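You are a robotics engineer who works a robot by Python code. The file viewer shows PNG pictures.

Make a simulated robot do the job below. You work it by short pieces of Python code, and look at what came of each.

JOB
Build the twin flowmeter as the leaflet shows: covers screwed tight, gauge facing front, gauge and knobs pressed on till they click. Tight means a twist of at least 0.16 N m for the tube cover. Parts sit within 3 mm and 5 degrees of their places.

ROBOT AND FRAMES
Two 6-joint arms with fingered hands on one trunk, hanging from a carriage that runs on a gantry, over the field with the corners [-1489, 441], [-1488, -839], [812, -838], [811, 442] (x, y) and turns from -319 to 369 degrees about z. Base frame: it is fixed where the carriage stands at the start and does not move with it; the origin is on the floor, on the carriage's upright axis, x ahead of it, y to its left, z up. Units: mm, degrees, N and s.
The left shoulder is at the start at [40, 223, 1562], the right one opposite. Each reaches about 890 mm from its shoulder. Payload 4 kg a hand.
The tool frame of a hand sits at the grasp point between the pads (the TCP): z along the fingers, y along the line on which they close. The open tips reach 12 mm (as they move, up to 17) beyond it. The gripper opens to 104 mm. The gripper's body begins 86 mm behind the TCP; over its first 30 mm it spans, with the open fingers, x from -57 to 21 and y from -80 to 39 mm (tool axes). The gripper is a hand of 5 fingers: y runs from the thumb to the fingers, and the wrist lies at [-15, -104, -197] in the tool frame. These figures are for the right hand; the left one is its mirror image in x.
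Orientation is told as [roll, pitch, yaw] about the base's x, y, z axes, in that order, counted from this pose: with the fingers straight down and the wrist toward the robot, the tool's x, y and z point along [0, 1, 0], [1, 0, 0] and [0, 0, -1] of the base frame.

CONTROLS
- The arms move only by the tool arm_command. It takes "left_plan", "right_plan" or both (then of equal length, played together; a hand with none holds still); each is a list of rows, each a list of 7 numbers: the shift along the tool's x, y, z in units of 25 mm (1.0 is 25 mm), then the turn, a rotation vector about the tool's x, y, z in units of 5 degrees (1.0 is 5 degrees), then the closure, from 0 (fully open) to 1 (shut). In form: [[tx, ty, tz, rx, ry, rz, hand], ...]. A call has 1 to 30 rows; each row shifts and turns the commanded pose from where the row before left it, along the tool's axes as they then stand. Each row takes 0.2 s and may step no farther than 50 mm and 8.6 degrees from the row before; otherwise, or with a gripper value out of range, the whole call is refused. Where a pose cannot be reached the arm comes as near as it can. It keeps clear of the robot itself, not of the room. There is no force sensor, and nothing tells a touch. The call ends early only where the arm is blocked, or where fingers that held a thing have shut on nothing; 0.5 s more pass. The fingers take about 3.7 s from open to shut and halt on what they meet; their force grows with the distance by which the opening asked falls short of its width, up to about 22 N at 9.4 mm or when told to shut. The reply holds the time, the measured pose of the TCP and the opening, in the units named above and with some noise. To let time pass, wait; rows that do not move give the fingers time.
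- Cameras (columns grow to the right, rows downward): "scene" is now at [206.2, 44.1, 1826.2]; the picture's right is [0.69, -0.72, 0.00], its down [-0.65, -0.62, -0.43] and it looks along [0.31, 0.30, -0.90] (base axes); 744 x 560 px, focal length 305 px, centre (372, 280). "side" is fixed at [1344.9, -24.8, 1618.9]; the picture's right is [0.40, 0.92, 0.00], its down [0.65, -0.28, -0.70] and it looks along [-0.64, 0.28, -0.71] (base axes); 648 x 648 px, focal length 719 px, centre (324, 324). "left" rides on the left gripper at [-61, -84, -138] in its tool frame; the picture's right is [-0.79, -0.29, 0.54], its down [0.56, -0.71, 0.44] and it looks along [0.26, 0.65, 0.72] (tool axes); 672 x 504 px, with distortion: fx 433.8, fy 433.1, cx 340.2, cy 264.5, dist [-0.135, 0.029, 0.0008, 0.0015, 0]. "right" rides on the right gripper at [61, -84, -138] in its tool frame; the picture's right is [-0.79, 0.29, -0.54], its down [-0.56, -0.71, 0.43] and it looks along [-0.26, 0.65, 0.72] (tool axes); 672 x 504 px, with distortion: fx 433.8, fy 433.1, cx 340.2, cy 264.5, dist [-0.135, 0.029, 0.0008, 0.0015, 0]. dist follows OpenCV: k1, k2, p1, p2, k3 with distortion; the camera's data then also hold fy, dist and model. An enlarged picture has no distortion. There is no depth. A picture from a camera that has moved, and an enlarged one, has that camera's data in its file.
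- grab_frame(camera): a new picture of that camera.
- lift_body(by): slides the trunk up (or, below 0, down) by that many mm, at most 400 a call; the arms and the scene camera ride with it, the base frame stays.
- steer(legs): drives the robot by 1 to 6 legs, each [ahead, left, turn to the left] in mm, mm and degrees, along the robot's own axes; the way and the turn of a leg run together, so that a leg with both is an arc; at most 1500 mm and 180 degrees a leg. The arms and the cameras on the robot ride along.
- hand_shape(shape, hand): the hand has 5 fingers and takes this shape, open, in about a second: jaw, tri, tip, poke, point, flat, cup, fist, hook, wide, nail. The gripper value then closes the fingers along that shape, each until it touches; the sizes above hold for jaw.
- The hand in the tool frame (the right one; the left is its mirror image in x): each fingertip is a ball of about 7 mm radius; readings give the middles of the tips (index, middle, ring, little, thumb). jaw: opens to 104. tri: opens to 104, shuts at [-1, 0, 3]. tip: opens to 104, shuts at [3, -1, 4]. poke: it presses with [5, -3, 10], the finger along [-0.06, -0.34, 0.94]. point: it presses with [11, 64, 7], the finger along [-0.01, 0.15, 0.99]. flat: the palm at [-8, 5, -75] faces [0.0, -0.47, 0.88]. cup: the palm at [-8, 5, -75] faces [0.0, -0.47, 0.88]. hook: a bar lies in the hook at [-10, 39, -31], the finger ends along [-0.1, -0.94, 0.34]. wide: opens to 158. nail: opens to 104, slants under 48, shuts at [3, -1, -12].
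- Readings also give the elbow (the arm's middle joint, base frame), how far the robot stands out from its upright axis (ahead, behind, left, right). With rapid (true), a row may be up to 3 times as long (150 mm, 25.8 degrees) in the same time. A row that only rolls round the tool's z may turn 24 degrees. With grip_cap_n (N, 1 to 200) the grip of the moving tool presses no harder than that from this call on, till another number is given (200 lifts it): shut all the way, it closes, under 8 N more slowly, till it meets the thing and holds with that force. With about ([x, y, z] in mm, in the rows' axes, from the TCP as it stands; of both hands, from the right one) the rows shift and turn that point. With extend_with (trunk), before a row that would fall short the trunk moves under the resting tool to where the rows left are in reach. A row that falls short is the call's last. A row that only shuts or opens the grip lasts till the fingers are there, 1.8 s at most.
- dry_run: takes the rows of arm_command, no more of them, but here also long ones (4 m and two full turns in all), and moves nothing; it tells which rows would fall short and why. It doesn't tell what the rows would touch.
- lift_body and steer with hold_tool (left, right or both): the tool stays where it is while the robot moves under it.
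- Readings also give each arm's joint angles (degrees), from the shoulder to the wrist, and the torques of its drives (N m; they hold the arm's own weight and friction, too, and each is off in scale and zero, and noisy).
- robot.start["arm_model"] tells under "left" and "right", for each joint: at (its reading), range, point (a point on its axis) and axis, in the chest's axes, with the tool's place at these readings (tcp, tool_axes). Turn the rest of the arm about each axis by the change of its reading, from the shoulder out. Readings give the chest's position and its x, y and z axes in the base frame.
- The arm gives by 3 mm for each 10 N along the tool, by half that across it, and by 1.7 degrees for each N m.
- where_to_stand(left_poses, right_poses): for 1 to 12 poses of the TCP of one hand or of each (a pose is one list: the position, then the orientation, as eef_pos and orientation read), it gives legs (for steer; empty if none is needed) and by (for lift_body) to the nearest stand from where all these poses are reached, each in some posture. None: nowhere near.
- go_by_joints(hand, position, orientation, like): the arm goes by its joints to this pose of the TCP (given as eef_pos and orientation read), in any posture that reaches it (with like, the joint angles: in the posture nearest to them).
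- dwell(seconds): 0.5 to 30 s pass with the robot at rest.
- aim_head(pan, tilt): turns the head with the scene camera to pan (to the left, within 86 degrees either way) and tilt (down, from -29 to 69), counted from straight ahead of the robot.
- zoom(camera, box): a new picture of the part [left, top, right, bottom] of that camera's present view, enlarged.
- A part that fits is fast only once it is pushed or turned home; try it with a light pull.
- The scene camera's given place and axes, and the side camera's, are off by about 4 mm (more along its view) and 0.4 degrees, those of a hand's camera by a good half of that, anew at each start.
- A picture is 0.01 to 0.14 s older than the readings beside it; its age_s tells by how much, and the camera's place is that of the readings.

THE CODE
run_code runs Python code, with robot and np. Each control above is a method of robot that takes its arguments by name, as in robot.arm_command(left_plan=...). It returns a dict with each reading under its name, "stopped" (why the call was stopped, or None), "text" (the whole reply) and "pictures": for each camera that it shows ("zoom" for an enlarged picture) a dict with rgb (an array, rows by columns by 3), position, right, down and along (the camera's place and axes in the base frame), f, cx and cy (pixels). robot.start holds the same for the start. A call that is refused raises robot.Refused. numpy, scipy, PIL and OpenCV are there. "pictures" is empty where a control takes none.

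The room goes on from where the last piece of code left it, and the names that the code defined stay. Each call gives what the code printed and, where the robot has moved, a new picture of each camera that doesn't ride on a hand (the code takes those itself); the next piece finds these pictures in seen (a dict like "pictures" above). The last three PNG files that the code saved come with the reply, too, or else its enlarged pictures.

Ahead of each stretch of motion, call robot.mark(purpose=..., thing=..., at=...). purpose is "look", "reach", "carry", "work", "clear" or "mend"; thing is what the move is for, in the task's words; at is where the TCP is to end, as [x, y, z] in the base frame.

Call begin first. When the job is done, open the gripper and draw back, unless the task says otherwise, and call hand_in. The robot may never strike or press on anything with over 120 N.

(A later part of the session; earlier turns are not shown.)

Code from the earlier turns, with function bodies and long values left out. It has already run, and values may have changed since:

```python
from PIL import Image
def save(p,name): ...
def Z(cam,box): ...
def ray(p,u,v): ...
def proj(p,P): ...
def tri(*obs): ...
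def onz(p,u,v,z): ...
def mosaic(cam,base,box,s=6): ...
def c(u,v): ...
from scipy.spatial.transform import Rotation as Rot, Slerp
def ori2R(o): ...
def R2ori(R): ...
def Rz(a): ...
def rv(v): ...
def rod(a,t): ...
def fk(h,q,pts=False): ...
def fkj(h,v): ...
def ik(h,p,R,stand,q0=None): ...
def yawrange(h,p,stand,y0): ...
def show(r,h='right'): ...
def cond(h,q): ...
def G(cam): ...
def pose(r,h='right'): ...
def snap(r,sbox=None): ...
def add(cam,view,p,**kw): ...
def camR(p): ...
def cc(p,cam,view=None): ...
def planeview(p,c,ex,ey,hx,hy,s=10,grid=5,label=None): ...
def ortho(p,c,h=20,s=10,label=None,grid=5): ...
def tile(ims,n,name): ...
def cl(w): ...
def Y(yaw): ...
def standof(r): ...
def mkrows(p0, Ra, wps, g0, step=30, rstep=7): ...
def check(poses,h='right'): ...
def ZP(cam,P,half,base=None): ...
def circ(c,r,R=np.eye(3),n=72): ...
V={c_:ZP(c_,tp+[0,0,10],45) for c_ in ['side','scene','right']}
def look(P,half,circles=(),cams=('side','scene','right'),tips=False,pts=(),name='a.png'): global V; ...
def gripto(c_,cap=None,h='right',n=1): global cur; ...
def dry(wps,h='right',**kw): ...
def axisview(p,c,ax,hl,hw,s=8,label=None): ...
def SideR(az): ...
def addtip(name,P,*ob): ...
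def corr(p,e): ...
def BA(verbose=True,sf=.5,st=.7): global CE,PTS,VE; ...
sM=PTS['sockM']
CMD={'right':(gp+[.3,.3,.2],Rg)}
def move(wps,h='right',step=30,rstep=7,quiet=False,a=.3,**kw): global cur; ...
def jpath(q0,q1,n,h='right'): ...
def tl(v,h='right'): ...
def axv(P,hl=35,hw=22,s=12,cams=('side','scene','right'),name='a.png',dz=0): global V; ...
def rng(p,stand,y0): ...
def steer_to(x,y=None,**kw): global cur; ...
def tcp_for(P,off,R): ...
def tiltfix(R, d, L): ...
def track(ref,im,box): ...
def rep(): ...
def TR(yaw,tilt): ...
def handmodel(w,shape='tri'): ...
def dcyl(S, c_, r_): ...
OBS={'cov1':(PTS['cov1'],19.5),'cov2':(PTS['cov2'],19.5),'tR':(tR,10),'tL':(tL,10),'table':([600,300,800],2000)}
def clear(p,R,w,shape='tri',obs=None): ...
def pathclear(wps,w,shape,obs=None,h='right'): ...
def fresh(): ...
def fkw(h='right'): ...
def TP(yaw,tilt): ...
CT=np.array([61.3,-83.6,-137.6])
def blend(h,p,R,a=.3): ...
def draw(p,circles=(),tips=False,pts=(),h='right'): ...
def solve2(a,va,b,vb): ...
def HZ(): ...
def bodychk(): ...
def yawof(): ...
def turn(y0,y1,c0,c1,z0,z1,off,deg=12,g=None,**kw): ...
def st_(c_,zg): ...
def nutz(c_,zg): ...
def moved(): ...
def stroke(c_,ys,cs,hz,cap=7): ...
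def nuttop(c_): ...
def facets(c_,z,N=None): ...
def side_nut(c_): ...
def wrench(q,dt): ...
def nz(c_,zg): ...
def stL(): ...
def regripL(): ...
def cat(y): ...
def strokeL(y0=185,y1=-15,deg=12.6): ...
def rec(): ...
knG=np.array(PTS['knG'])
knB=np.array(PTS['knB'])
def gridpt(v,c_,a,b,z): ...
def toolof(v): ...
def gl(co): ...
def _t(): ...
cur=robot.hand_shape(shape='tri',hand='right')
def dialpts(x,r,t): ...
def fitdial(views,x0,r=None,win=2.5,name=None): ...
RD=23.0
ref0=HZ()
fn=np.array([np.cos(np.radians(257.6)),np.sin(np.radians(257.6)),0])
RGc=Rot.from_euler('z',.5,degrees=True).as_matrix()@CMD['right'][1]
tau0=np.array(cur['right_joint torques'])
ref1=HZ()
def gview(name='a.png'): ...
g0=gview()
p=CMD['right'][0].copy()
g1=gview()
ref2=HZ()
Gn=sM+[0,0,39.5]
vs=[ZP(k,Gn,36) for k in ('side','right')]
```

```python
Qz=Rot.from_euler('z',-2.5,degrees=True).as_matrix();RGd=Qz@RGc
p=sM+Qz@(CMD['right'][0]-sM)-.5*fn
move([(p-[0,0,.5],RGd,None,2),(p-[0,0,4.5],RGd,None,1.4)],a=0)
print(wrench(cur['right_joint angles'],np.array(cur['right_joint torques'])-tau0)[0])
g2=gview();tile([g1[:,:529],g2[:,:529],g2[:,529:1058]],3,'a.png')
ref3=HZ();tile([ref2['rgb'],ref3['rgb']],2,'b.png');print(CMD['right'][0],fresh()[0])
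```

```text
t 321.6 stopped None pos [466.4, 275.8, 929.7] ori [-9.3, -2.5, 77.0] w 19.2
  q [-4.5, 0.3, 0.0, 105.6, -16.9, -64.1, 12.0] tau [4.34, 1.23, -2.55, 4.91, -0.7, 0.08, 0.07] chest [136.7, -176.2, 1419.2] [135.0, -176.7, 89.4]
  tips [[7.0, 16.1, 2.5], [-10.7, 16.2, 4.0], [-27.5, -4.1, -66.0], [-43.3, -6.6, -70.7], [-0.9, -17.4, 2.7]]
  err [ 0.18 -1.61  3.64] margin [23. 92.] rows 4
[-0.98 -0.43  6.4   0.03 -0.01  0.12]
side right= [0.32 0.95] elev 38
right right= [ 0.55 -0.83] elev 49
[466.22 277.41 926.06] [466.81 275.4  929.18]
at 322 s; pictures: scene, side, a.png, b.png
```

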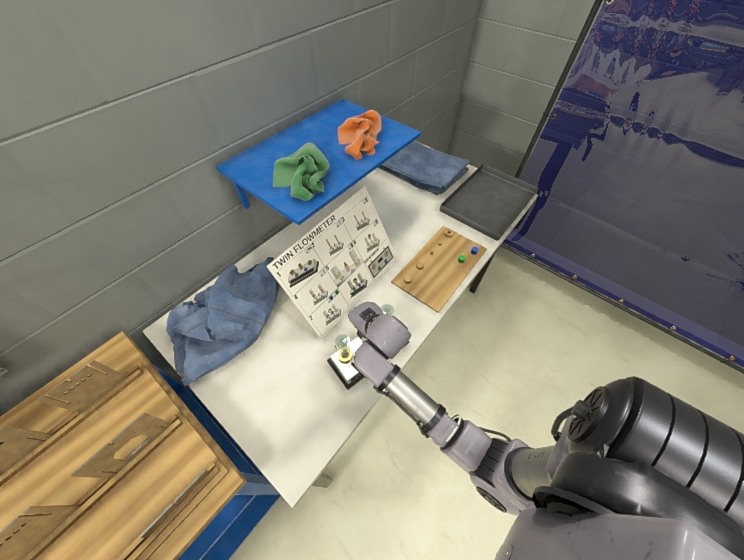

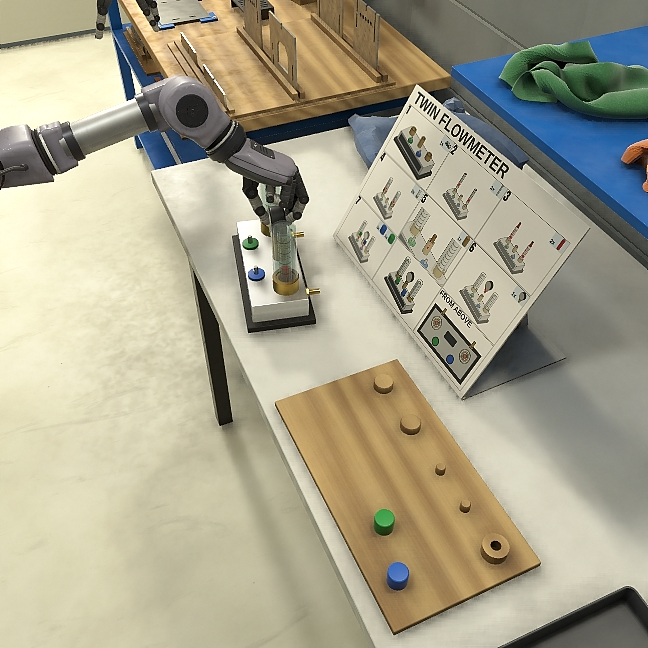

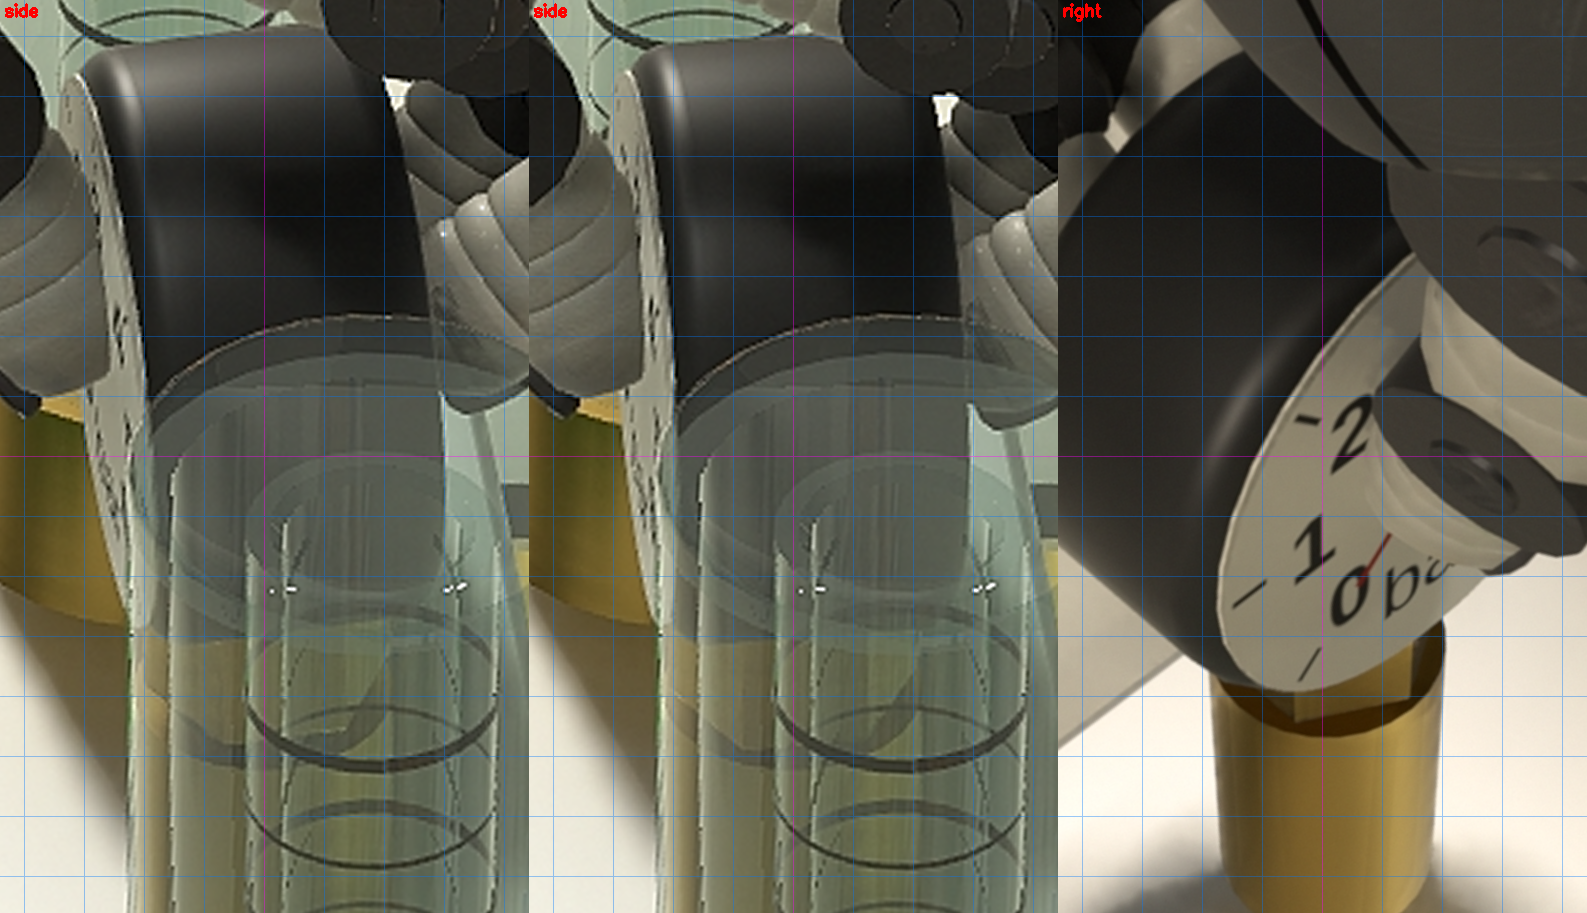

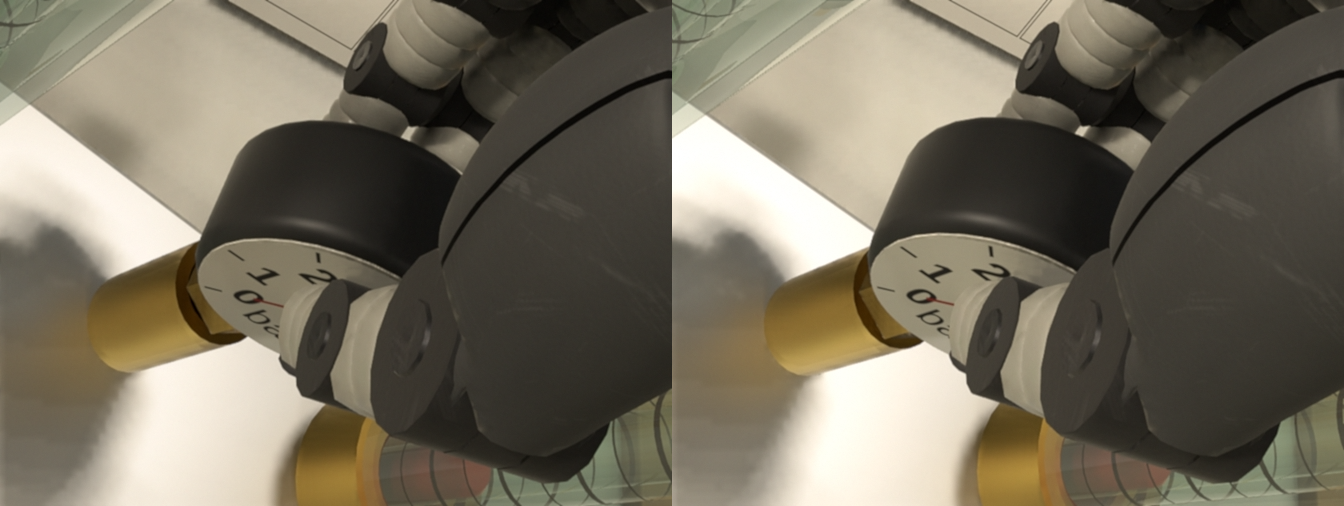

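```python
p=CMD['right'][0].copy()
move([(p-[0,0,5],RGd,None,1.7)],a=0)
print(wrench(cur['right_joint angles'],np.array(cur['right_joint torques'])-tau0)[0])
g3=gview();tile([g2[:,:529],g3[:,:529],g3[:,529:1058]],3,'a.png')
ref4=HZ();tile([ref3['rgb'],ref4['rgb']],2,'b.png');print(CMD['right'][0],fresh()[0],bodychk())
```

```text
t 322.2 stopped None pos [466.4, 277.0, 930.8] ori [-9.3, -2.7, 76.9] w 19.4
  q [-4.6, 0.1, 0.0, 105.4, -17.2, -63.7, 12.1] tau [2.63, 0.41, -2.57, 2.46, -0.03, -0.11, 0.04] chest [137.0, -176.2, 1419.2] [135.1, -176.8, 89.4]
  tips [[7.3, 15.2, 2.7], [-9.3, 16.0, 3.2], [-27.5, -4.1, -66.0], [-43.3, -6.6, -70.7], [-0.8, -16.6, 1.5]]
  err [ 0.18 -0.41  9.74] margin [23. 92.] rows 3
[ 0.54  1.68 13.03  0.03 -0.01  0.06]
side right= [0.32 0.95] elev 38
right right= [ 0.54 -0.84] elev 49
[466.22 277.41 921.06] [465.85 276.46 928.33] {'green': (0.1, 0.1), 'cornerFR': (0.1, 0.0), 'nipR': (-0.1, 0.1)}
at 322 s; pictures: scene, side, a.png, b.png
```

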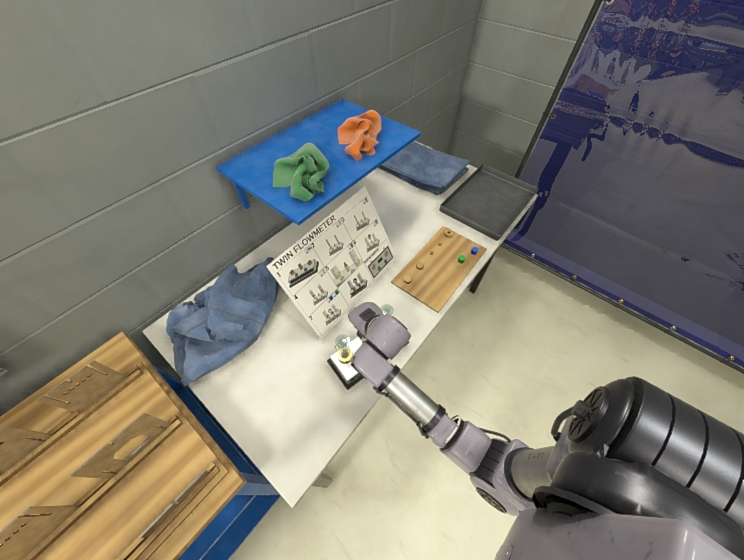

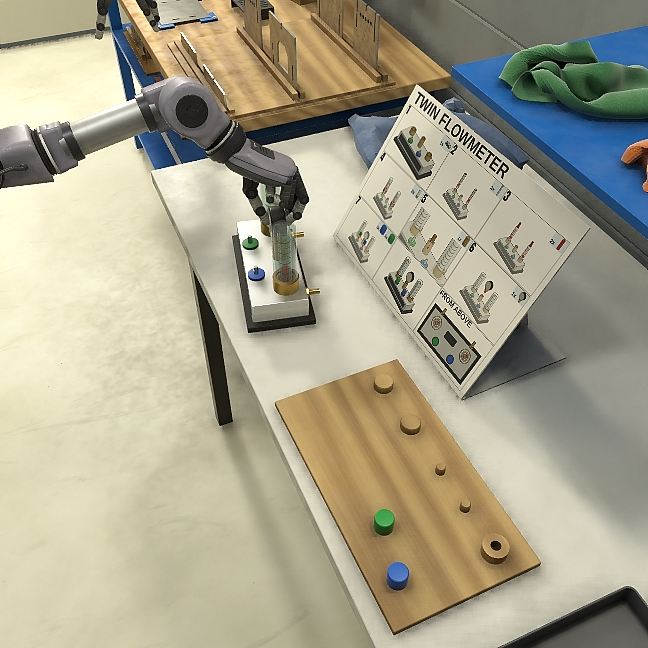

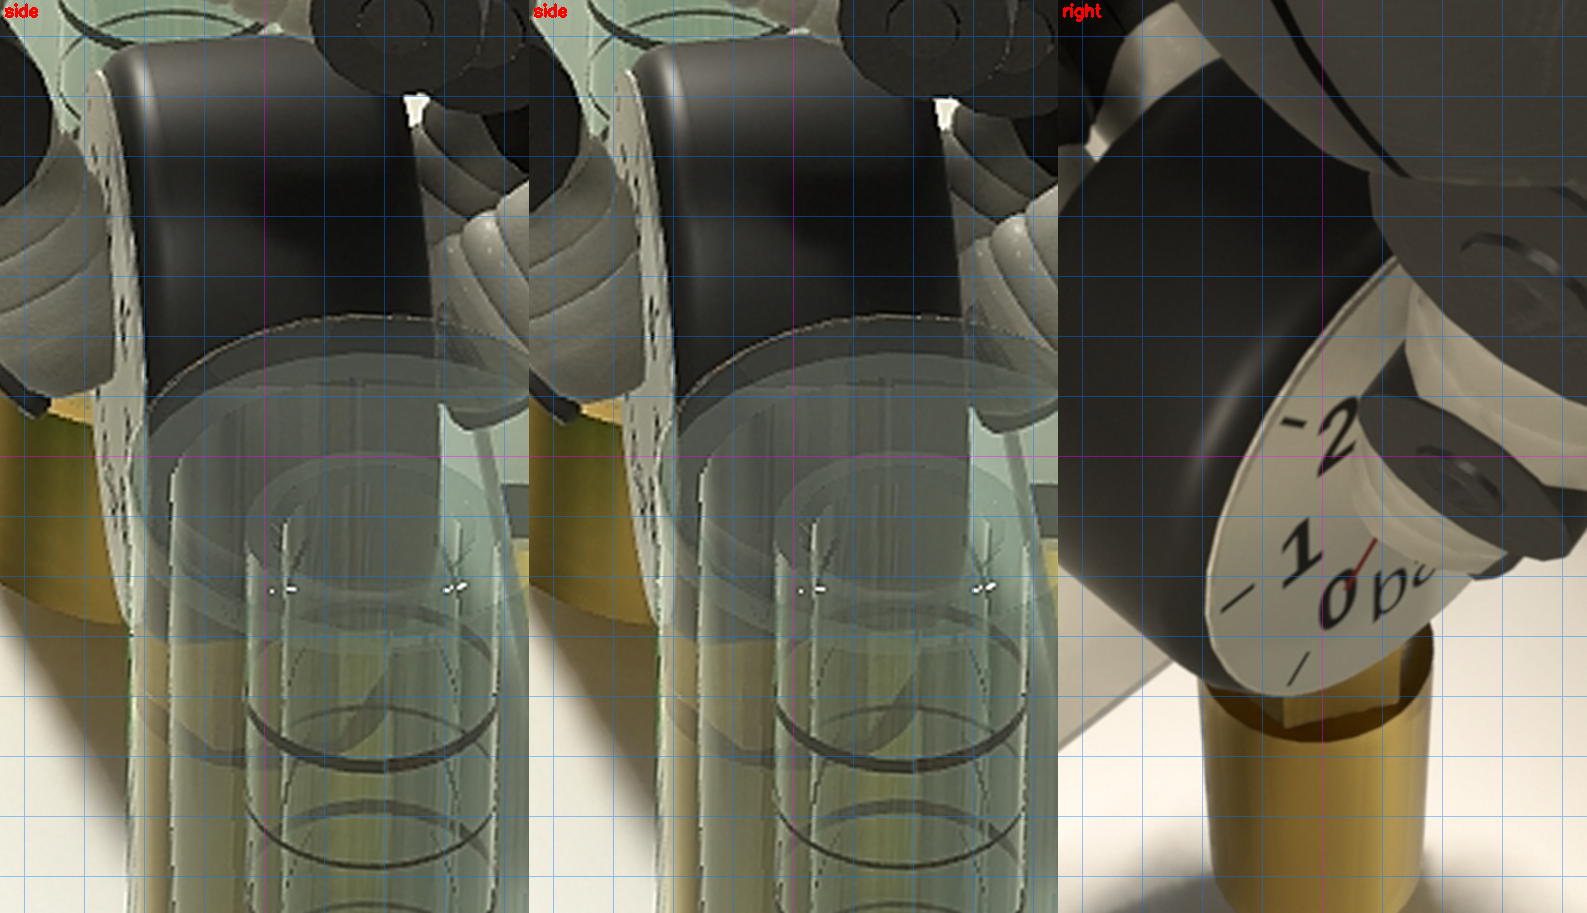

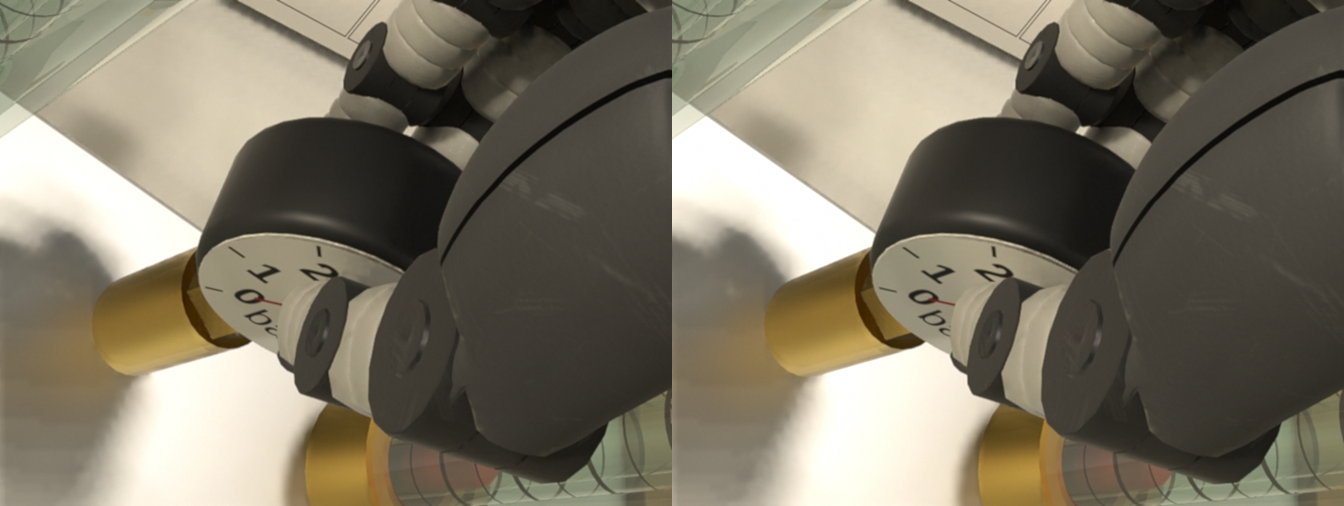

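```python
p=CMD['right'][0].copy()
move([(np.r_[p[:2],929.5],RGd,None,4.3),(np.r_[p[:2],932.3],RGd,None,1.4)],a=0)
print(wrench(cur['right_joint angles'],np.array(cur['right_joint torques'])-tau0)[0])
g4=gview();tile([g3[:,:529],g4[:,:529],g4[:,529:1058]],3,'a.png')
ref5=HZ();tile([ref4['rgb'],ref5['rgb']],2,'b.png');print(CMD['right'][0],fresh()[0],bodychk())
```

```text
t 323.1 stopped None pos [465.4, 276.5, 929.8] ori [-9.2, -2.4, 76.9] w 19.2
  q [-4.5, 0.3, 0.0, 105.8, -16.7, -64.6, 11.9] tau [5.81, 2.6, -2.88, 9.7, -1.37, 0.52, 0.03] chest [136.7, -176.2, 1418.8] [135.1, -176.7, 89.4]
  tips [[7.1, 16.1, 2.5], [-10.1, 17.1, 3.7], [-27.5, -4.1, -66.0], [-43.3, -6.6, -70.7], [-0.8, -16.6, 1.5]]
  err [-0.82 -0.91 -2.5 ] margin [23. 92.] rows 4
[-1.72 -5.02 -5.56  0.02  0.01  0.01]
side right= [0.32 0.95] elev 38
right right= [ 0.54 -0.84] elev 50
[466.22 277.41 932.3 ] [465.95 276.66 930.08] {'green': (0.1, 0.1), 'cornerFR': (0.1, 0.1), 'nipR': (-0.1, 0.1)}
at 323 s; pictures: scene, side, a.png, b.png
```

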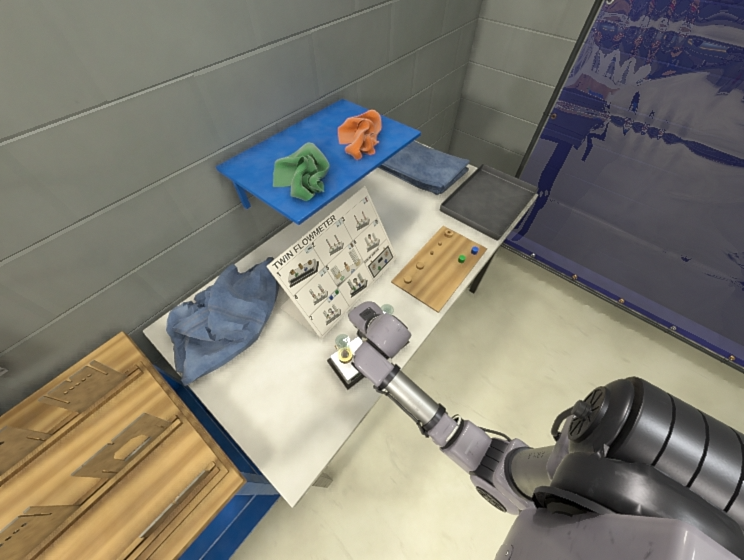

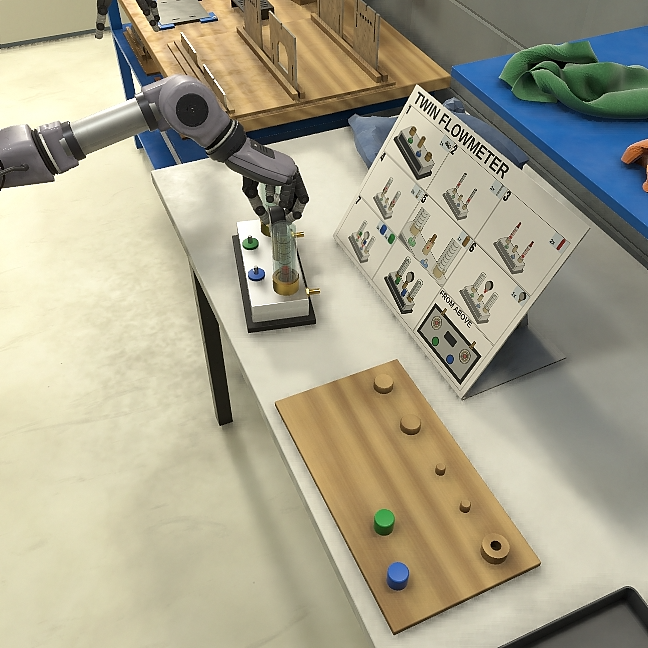

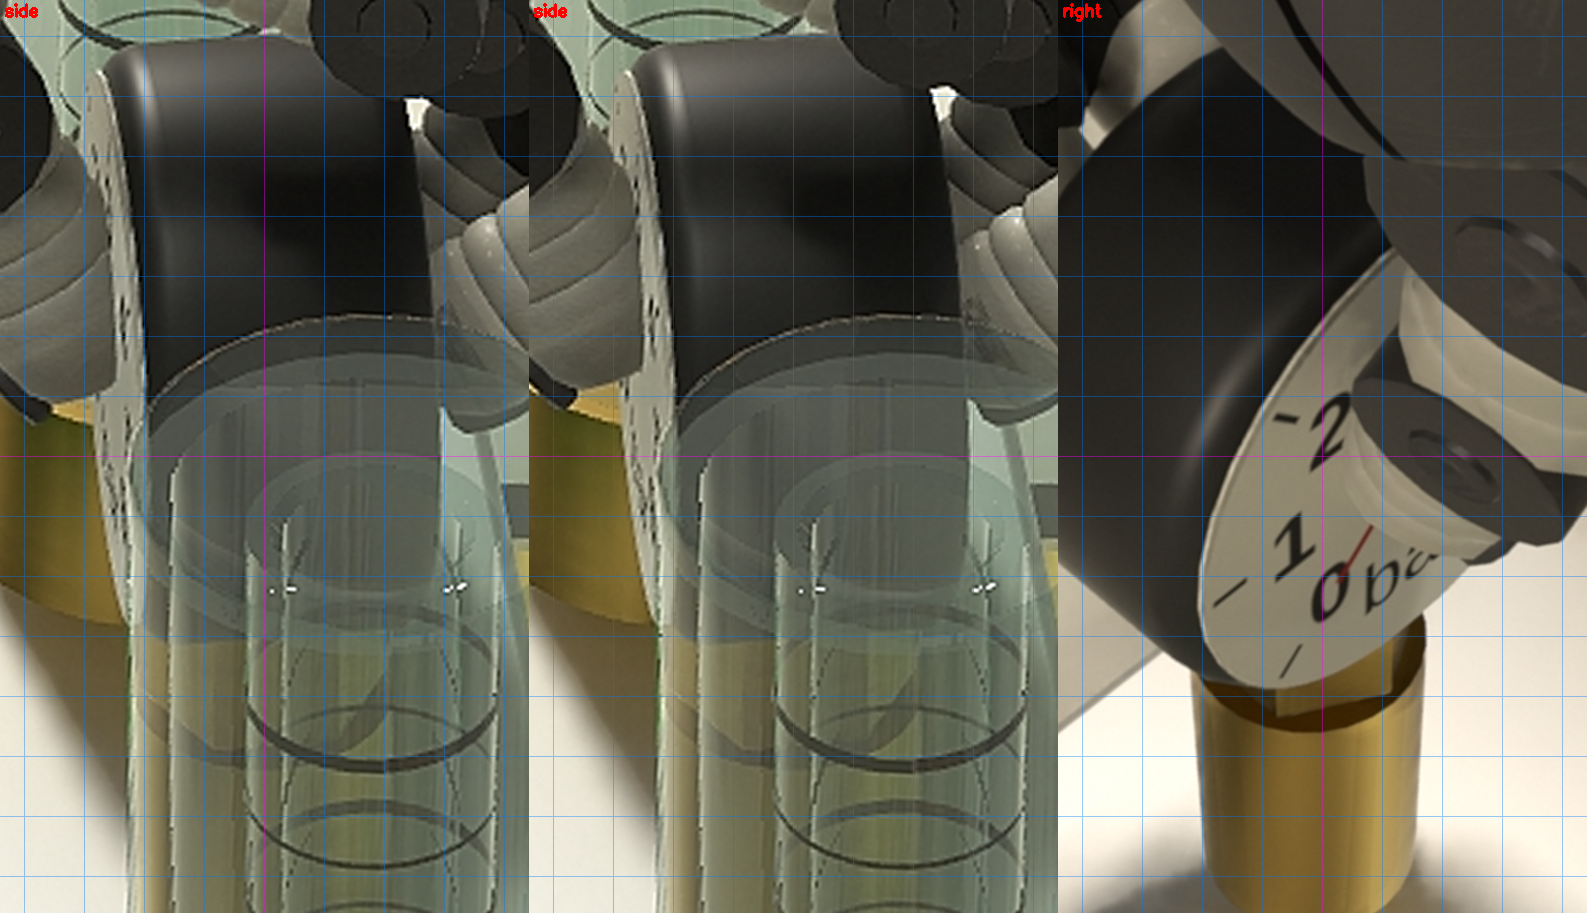

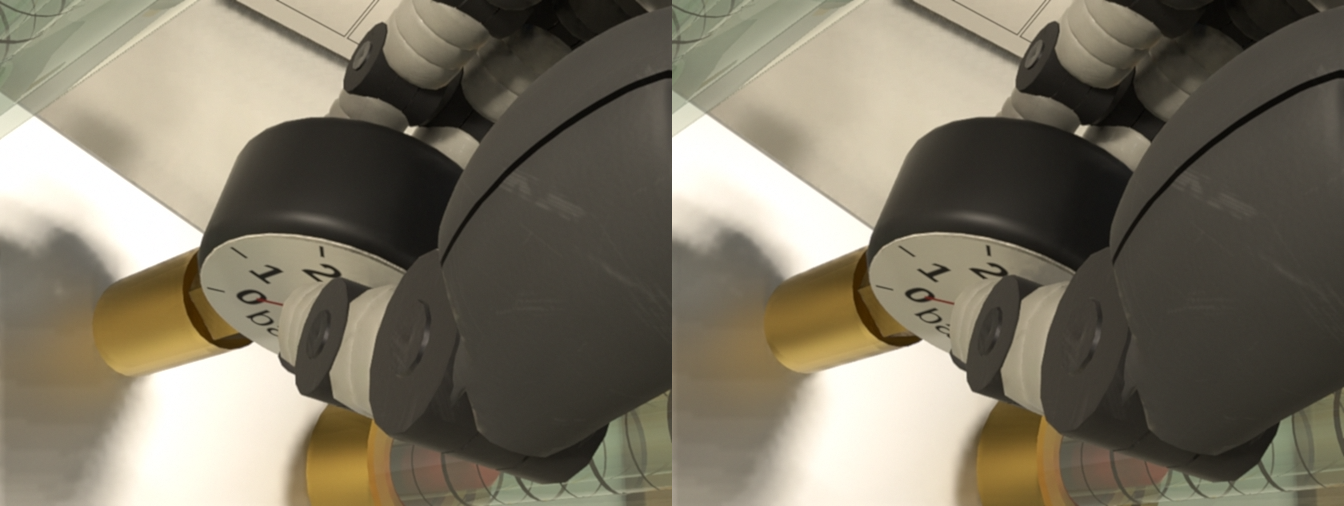

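```python
stG=np.array(PTS['stemG']);stB=np.array(PTS['stemB']);GN=sM+[0,0,38.5]
def dgauge(S):
    d=S-GN;a=abs(d@fn)-13;r=np.linalg.norm(d-np.outer(d@fn,fn),axis=1)-26
    return np.hypot(np.maximum(a,0),np.maximum(r,0))+np.minimum(np.maximum(a,r),0)
ob3={'tL':OBS['tL'],'tR':OBS['tR'],'post':(sM+[0,0,14],11),'body':(np.r_[sM[:2],849.6],130),'kG':(np.r_[stG[:2],878],13)}
def clr(p,R,w,shape='tri',skip=()):
    M=handmodel(w,shape);S=np.array(p)+M[:,:3]@R.T
    o={k:v for k,v in clear(p,R,w,shape,ob3).items() if k not in skip};o['gauge']=round(float((dgauge(S)-M[:,3]).min()));return o
def vis(p,R,w,P,cam,shape='tri'):
    M=handmodel(w,shape)[:-6];S=np.array(p)+M[:,:3]@R.T;d=cam-P;L=np.linalg.norm(d);d=d/L;t=np.clip((S-P)@d,0,L-30)
    return round(float((np.linalg.norm(S-P-t[:,None]*d,axis=1)-M[:,3]).min()))
KO=np.array([-1,0,3.5])
def _t():
  for nm,st0,skip in (('G',stG,('kG',)),('B',stB,())):
    for yw in (-12,5,20,35,50,65,78,95,110):
      for ti in (0,-12,-24,-36):
        R=TR(yw,ti);p=tcp_for(np.r_[st0[:2],870],KO,R);c=clr(p,R,36,skip=skip)
        if min(c.values())<4:continue
        o=[]
        for lat in (330,400,470):
            q,e,m=ik('right',p,R,(st0[0]-lat,-178,89.6,1420));o.append((round(q[1]),round(e,1),round(m),round(cond('right',q))))
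        P=np.r_[st0[:2],854.];sc=cur['pictures']['scene']['position'] if 'scene' in cur['pictures'] else G('scene')['position']
        print(nm,yw,ti,c,o,'vis side/scene/hand',vis(p,R,24,P,np.array([1344.9,-24.8,1618.9])),vis(p,R,24,P,np.array(sc)+[st0[0]-400-136,0,0]),vis(p,R,24,P,p+R@CT))
_t()
```

```text
G -12 0 {'tL': 5, 'tR': 54, 'post': 12, 'body': 12, 'gauge': 5} [(-7, 0.0, 16, 112), (2, 0.0, 21, 110), (11, 0.0, 24, 105)] vis side/scene/hand -2 -8 3
G -12 -12 {'tL': 16, 'tR': 57, 'post': 17, 'body': 11, 'gauge': 16} [(-8, 0.0, 15, 106), (2, 0.0, 25, 106), (11, 0.0, 33, 105)] vis side/scene/hand 0 -36 1
G -12 -24 {'tL': 16, 'tR': 61, 'post': 19, 'body': 9, 'gauge': 20} [(-9, 0.0, 14, 93), (1, 0.0, 24, 95), (11, 0.0, 34, 96)] vis side/scene/hand 0 -26 1
G -12 -36 {'tL': 16, 'tR': 64, 'post': 20, 'body': 8, 'gauge': 24} [(-9, 0.0, 14, 79), (1, 0.0, 24, 81), (11, 0.0, 34, 81)] vis side/scene/hand -1 1 0
G 5 -12 {'tL': 23, 'tR': 53, 'post': 8, 'body': 11, 'gauge': 6} [(-7, 0.0, 16, 96), (4, 0.0, 27, 99), (14, 0.0, 37, 100)] vis side/scene/hand -8 -53 1
G 5 -24 {'tL': 23, 'tR': 55, 'post': 11, 'body': 9, 'gauge': 11} [(-6, 0.0, 17, 82), (5, 0.0, 28, 85), (16, 0.0, 39, 87)] vis side/scene/hand -6 -16 1
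G 5 -36 {'tL': 23, 'tR': 56, 'post': 14, 'body': 8, 'gauge': 15} [(-5, 0.0, 18, 65), (6, 0.0, 29, 67), (17, 0.0, 40, 67)] vis side/scene/hand -3 2 0
G 20 -36 {'tL': 30, 'tR': 47, 'post': 8, 'body': 8, 'gauge': 7} [(1, 0.0, 24, 55), (12, 0.0, 35, 57), (23, 0.0, 46, 54)] vis side/scene/hand -6 1 0
B -12 -12 {'tL': 37, 'tR': 8, 'post': 25, 'body': 11, 'kG': 27, 'gauge': 25} [(-8, 0.0, 15, 105), (2, 0.0, 25, 106), (12, 0.0, 32, 105)] vis side/scene/hand 0 -38 1
B -12 -24 {'tL': 48, 'tR': 9, 'post': 25, 'body': 9, 'kG': 27, 'gauge': 29} [(-9, 0.0, 14, 93), (1, 0.0, 24, 95), (12, 0.0, 35, 96)] vis side/scene/hand -1 -24 1
B -12 -36 {'tL': 63, 'tR': 10, 'post': 26, 'body': 8, 'kG': 28, 'gauge': 32} [(-9, 0.0, 14, 79), (1, 0.0, 24, 80), (11, 0.0, 34, 81)] vis side/scene/hand -3 2 0
B 5 -36 {'tL': 76, 'tR': 4, 'post': 33, 'body': 8, 'kG': 34, 'gauge': 39} [(-5, 0.0, 18, 64), (7, 0.0, 30, 66), (18, 0.0, 41, 66)] vis side/scene/hand -2 2 0
at 323 s; pictures: none, as the robot has not moved
```

```python
def _t():
  for nm,st0,kn,skip in (('G',stG,knG,('kG',)),('B',stB,knB,())):
    for yw,tis in [(y_,(-10,-18)) for y_ in (-45,-35,-28,-20,-12,-5)]+[(y_,(25,35,45)) for y_ in (135,150,165)]:
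      for ti in tis:
        R=TR(yw,ti);p=tcp_for(np.r_[st0[:2],870],KO,R);cs=[clr(p+[0,0,dz],R,36,skip=skip) for dz in range(0,100,10)];c={k:min(x[k] for x in cs) for k in cs[0]}
        if min(c.values())<6:continue
        o=[]
        for lat,sy in ((400,-178),(470,-178),(400,-230),(470,-230)):
            q,e,m=ik('right',p,R,(st0[0]-lat,sy,89.6,1420));q2,e2,m2=ik('right',p+[0,-30,110],R,(st0[0]-lat,sy,89.6,1420),q);o.append((round(q[1]),round(q2[1]),round(max(e,e2),1),round(m),round(m2),round(cond('right',q))))
        P=np.r_[st0[:2],854.];sc=G('scene')['position']
        print(nm,yw,ti,list(c.values()),o,'vis',vis(p,R,24,P,np.array([1344.9,-24.8,1618.9])),vis(p,R,24,P,np.array(sc)+[st0[0]-400-136,0,0]),vis(p,R,24,P,p+R@CT))
_t()
print(cur['left_eef_pos'],cur['stands out'])
```

```text
G -35 -18 [6, 68, 28, 10, 24] [(0, 0, 0.0, 22, 6, 108), (8, 12, 0.0, 24, 6, 105), (0, 0, 0.0, 23, 8, 97), (7, 10, 0.0, 27, 9, 93)] vis -5 -11 1
G -28 -10 [8, 62, 25, 11, 21] [(1, 2, 0.0, 20, 3, 110), (10, 14, 0.0, 23, 4, 105), (1, 2, 0.0, 23, 5, 98), (9, 12, 0.0, 26, 7, 92)] vis -4 -13 2
G -28 -18 [9, 66, 25, 10, 21] [(0, 0, 0.0, 23, 10, 108), (9, 13, 0.0, 28, 10, 105), (0, 0, 0.0, 23, 12, 100), (8, 11, 0.0, 31, 12, 97)] vis -4 -18 1
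G -20 -10 [12, 59, 21, 11, 17] [(1, 2, 0.0, 24, 8, 110), (11, 15, 0.0, 27, 8, 107), (1, 2, 0.0, 24, 10, 102), (9, 13, 0.0, 30, 11, 98)] vis -2 -19 2
G -20 -18 [12, 62, 22, 10, 17] [(0, 1, 0.0, 23, 15, 105), (10, 15, 0.0, 33, 14, 104), (0, 1, 0.0, 23, 16, 102), (9, 12, 0.0, 32, 17, 100)] vis -2 -27 1
G -12 -10 [16, 56, 16, 11, 14] [(2, 3, 0.0, 25, 12, 107), (11, 17, 0.0, 31, 12, 106), (2, 2, 0.0, 25, 14, 104), (10, 14, 0.0, 33, 15, 101)] vis 0 -33 2
G -12 -18 [16, 59, 18, 10, 14] [(1, 2, 0.0, 24, 20, 101), (11, 17, 0.0, 34, 19, 101), (1, 2, 0.0, 24, 21, 100), (10, 14, 0.0, 33, 21, 99)] vis 0 -37 1
G -5 -10 [18, 55, 13, 11, 10] [(2, 4, 0.0, 25, 16, 105), (12, 18, 0.0, 35, 16, 104), (2, 3, 0.0, 25, 17, 103), (11, 15, 0.0, 34, 18, 102)] vis -4 -44 2
G -5 -18 [19, 57, 15, 10, 11] [(2, 3, 0.0, 25, 23, 97), (13, 19, 0.0, 36, 23, 99), (2, 3, 0.0, 25, 24, 97), (11, 16, 0.0, 34, 25, 98)] vis -3 -41 1
G 165 45 [10, 72, 28, 7, 24] [(37, 62, 0.0, 44, 23, 43), (47, 86, 57.8, 44, 0, 40), (33, 52, 0.0, 52, 28, 51), (41, 66, 0.0, 46, 38, 48)] vis -8 -10 10
B -45 -18 [17, 23, 11, 10, 30, 7] [(0, 0, 1.1, 16, 0, 109), (8, 12, 1.7, 18, 0, 105), (0, 0, 0.0, 18, 1, 95), (7, 10, 0.0, 21, 3, 91)] vis -5 -10 1
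B -35 -10 [24, 18, 13, 11, 29, 10] [(1, 2, 6.2, 16, 0, 111), (10, 15, 4.7, 18, 0, 106), (1, 2, 0.0, 18, 1, 99), (9, 12, 0.0, 22, 2, 93)] vis -7 -12 2
B -35 -18 [29, 19, 16, 10, 28, 11] [(0, 0, 0.0, 22, 6, 110), (9, 13, 0.0, 23, 5, 107), (0, 0, 0.0, 23, 7, 102), (8, 11, 0.0, 26, 8, 98)] vis -6 -12 1
B -28 -10 [30, 15, 17, 11, 28, 14] [(1, 2, 0.0, 19, 3, 112), (10, 15, 0.0, 22, 3, 107), (1, 2, 0.0, 22, 5, 103), (9, 13, 0.0, 25, 6, 98)] vis -6 -13 2
B -28 -18 [38, 16, 19, 10, 27, 14] [(0, 0, 0.0, 23, 10, 108), (9, 14, 0.0, 28, 9, 106), (0, 0, 0.0, 23, 11, 104), (8, 12, 0.0, 30, 11, 101)] vis -5 -20 1
B -20 -10 [37, 12, 21, 11, 27, 17] [(1, 2, 0.0, 24, 7, 110), (11, 16, 0.0, 26, 7, 107), (1, 2, 0.0, 24, 9, 106), (10, 14, 0.0, 29, 10, 102)] vis -2 -22 2
B -20 -18 [40, 12, 22, 10, 27, 17] [(0, 1, 0.0, 23, 15, 105), (10, 16, 0.0, 32, 14, 104), (0, 1, 0.0, 23, 16, 103), (9, 13, 0.0, 32, 16, 102)] vis -3 -29 1
B -12 -10 [36, 7, 25, 11, 27, 21] [(2, 3, 0.0, 25, 12, 107), (12, 18, 0.0, 31, 12, 106), (2, 2, 0.0, 25, 13, 106), (10, 15, 0.0, 33, 14, 104)] vis 0 -36 2
B -12 -18 [42, 9, 25, 10, 27, 21] [(1, 2, 0.0, 24, 20, 101), (12, 18, 0.0, 35, 19, 101), (1, 2, 0.0, 24, 20, 101), (10, 15, 0.0, 33, 20, 101)] vis 0 -37 1
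B 150 45 [54, 25, 15, 7, 17, 9] [(29, 47, 0.0, 39, 21, 47), (41, 61, 21.4, 41, 19, 30), (26, 41, 0.0, 45, 24, 52), (36, 57, 0.0, 52, 32, 39)] vis -3 -11 10
B 165 35 [59, 18, 19, 8, 23, 8] [(39, 73, 0.0, 43, 21, 53), (48, 96, 78.2, 49, 0, 49), (34, 57, 0.0, 50, 27, 62), (42, 70, 0.0, 59, 37, 58)] vis -8 -6 9
B 165 45 [62, 18, 20, 7, 22, 15] [(39, 64, 0.0, 42, 20, 39), (49, 101, 161.0, 42, 0, 37), (34, 55, 0.0, 49, 26, 49), (43, 73, 0.0, 46, 34, 46)] vis -8 -11 10
[-195.7, 195.4, 984.5] [508.0, 114.0, 429.0, 376.0]
at 323 s; pictures: none, as the robot has not moved
```

```python
def pclr(wps,w,skip=()):
    _,poses=mkrows(*CMD['right'],wps,0,8,4);cs=[clr(p_,R_,w,skip=skip) for p_,R_,g_ in poses]
    return {n:min(c_[n] for c_ in cs) for n in cs[0]}
RK=TR(-12,-12);kp=tcp_for(knG-[0,0,8],KO,RK)
p=CMD['right'][0].copy()
wps=[(p+[0,0,36],None,None,18),([474,268,1000],TR(66,6),None,25),([556,kp[1],1000],RK,None,25)]
pc=pclr(wps,42,skip=('kG',));print(pc,check(mkrows(*CMD['right'],wps,0)[1]));assert min(pc.values())>4
robot.mark(purpose='clear',thing='gauge',at=[556,float(kp[1]),1000])
gripto(cl(42))
move(wps,rstep=8)
robot.mark(purpose='reach',thing='green knob',at=kp.tolist())
steer_to(standof(cur)[0]+kp[0]-556-30)
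move([(kp+[0,0,50],RK,cl(38),28),(kp+[0,0,19],RK,cl(38),11)])
axv(knG,30,25,12)
look(knG+[0,0,8],40,tips=True,name='b.png')
```

```text
{'tL': 43, 'tR': 22, 'post': 40, 'body': 88, 'gauge': 5} (11.157548672995546, np.float64(87.11317977548846))
t 324.6 stopped None pos [468.1, 275.5, 933.4] ori [-9.4, -2.6, 76.9] w 43.1
  q [-4.6, 0.4, 0.0, 106.1, -16.8, -64.6, 12.0] tau [5.93, 1.01, -2.28, 8.01, -0.87, 0.89, -0.01] chest [136.9, -176.4, 1419.0] [135.1, -176.7, 89.4]
  tips [[7.6, 28.2, 4.6], [-10.0, 28.1, 3.1], [-25.7, -7.0, -55.9], [-41.3, -9.2, -63.1], [-1.1, -29.2, 3.3]]
t 327.8 stopped None pos [555.9, 222.5, 999.6] ori [12.1, 0.1, -12.0] w 43.7
  q [1.4, 6.4, 0.0, 108.0, -33.2, -103.8, 95.9] tau [6.38, 3.71, -2.18, 6.6, -1.13, 0.16, 0.01] chest [136.9, -176.4, 1419.0] [135.1, -176.7, 89.4]
  tips [[7.6, 28.2, 4.6], [-10.0, 28.1, 3.1], [-25.7, -7.0, -55.9], [-42.1, -9.6, -61.6], [-1.1, -29.2, 3.3]]
  err [-0.1  -1.62 -0.4 ] margin [11. 87.] rows 14
t 330.4 stopped None pos [932.8, 219.6, 1000.7] ori [12.0, 0.1, -12.1] w 43.7
  q [1.4, 6.4, 0.0, 107.9, -33.2, -103.8, 95.7] tau [6.06, 3.65, -2.32, 6.63, -1.01, 0.21, 0.07] chest [512.0, -176.7, 1419.4] [513.2, -176.8, 89.5]
  tips [[7.6, 28.2, 4.6], [-10.0, 28.1, 3.1], [-25.7, -7.0, -55.9], [-42.1, -9.6, -61.6], [-1.1, -29.2, 3.3]]
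t 332.5 stopped None pos [958.3, 223.4, 845.2] ori [12.0, 0.1, -12.1] w 37.3
  q [-0.5, 7.7, 0.0, 80.7, -31.5, -79.1, 111.5] tau [6.02, 3.91, -2.4, 6.6, -1.27, 0.06, 0.05] chest [512.4, -176.7, 1419.4] [513.6, -176.8, 89.5]
  tips [[8.0, 26.7, 3.8], [-9.8, 25.5, 4.7], [-26.0, -6.8, -54.9], [-42.0, -9.7, -62.5], [0.2, -26.7, 3.5]]
  err [-0.13 -0.72 -0.84] margin [15. 99.] rows 8
side right= [0.54 0.84] elev 60
scene right= [ 0.45 -0.89] elev 63
right right= [-0.52 -0.85] elev 62
at 332 s; pictures: scene, side, a.png, b.png
```

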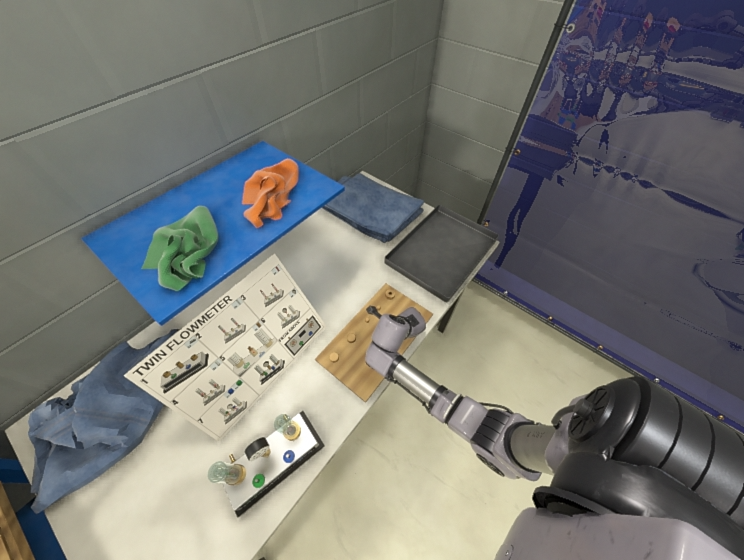

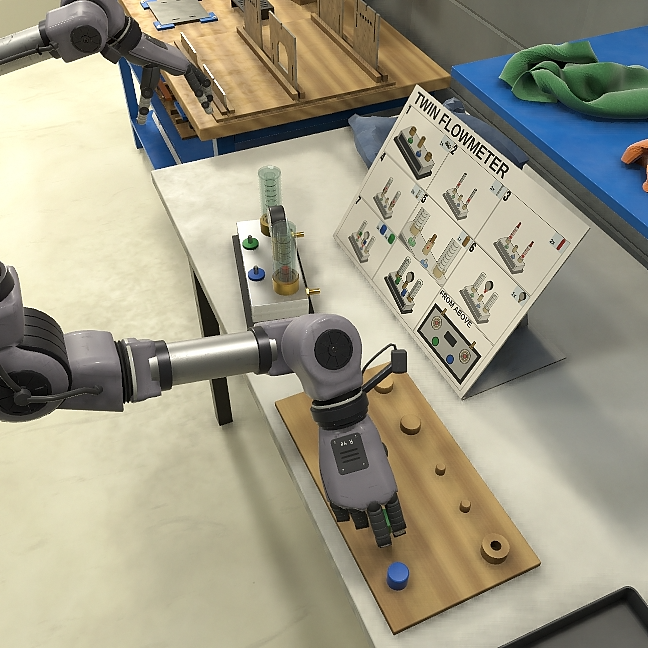

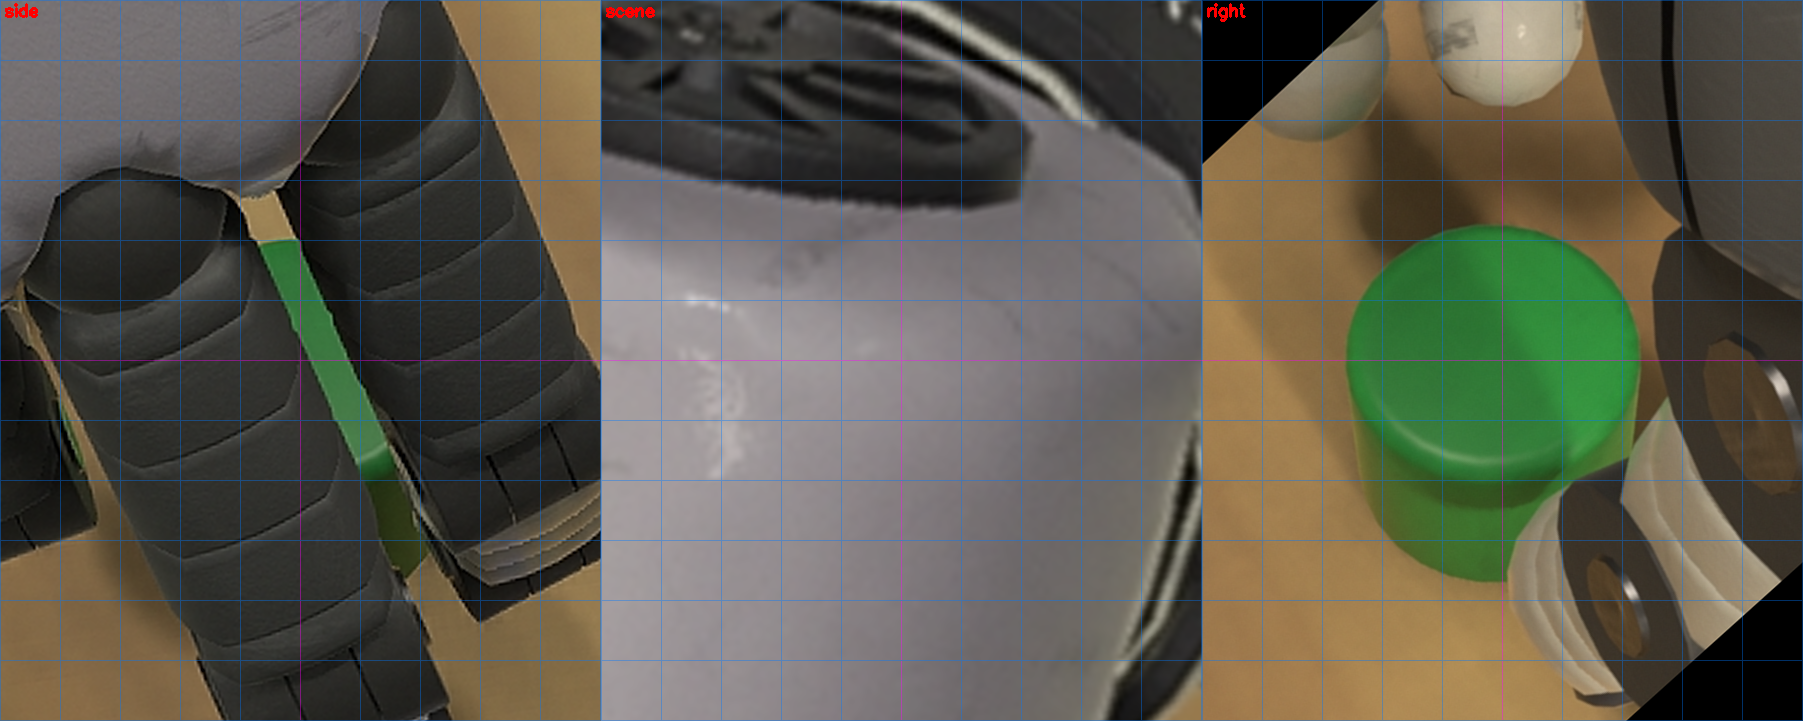

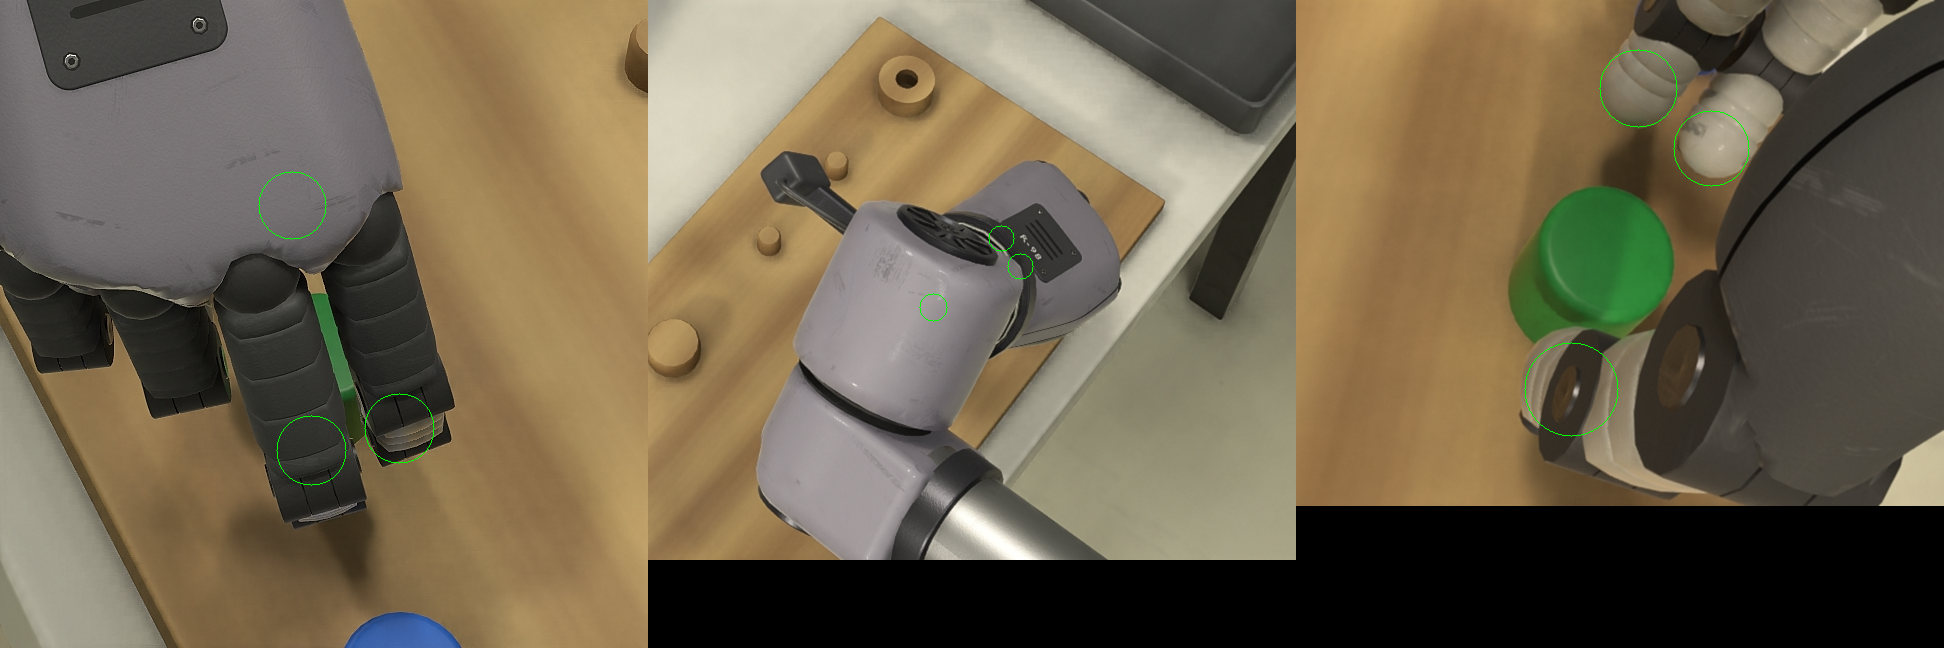

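```python
Pm=gridpt(V['right'],knG,-.75,.8,knG[2]);pt,Rt=toolof(V['right'])
print(Pm,pt,CMD['right'][0],'pinch->knob',Pm-(pt+Rt@KO))
axv(stG,22,20,12,cams=('side','scene'),dz=-8,name='a.png');A1=np.array(Image.open('a.png'))[:,:962]
axv(stB,22,20,12,cams=('side','scene'),dz=-8,name='a.png');A2=np.array(Image.open('a.png'))[:,:962];tile([A1,A2],2,'a.png')
v=ZP('scene',GN,60);xs=fitdial([v],[*(GN+13*fn),-12,0],RD,win=2,name='b.png')
```

```text
[959.55 224.04 831.41] [958.29 223.12 844.74] [958.39 223.85 845.7 ] pinch->knob [ 1.32  1.16 -9.7 ]
side right= [0.28 0.96] elev 38
scene right= [0.82 0.57] elev 73
side right= [0.28 0.96] elev 41
scene right= [0.94 0.33] elev 76
dial [467.02 263.71 923.69 -11.71  -1.36  23.  ] n [72] med res 0.084 shifts [-0. -0.]
at 332 s; pictures: a.png, b.png
```

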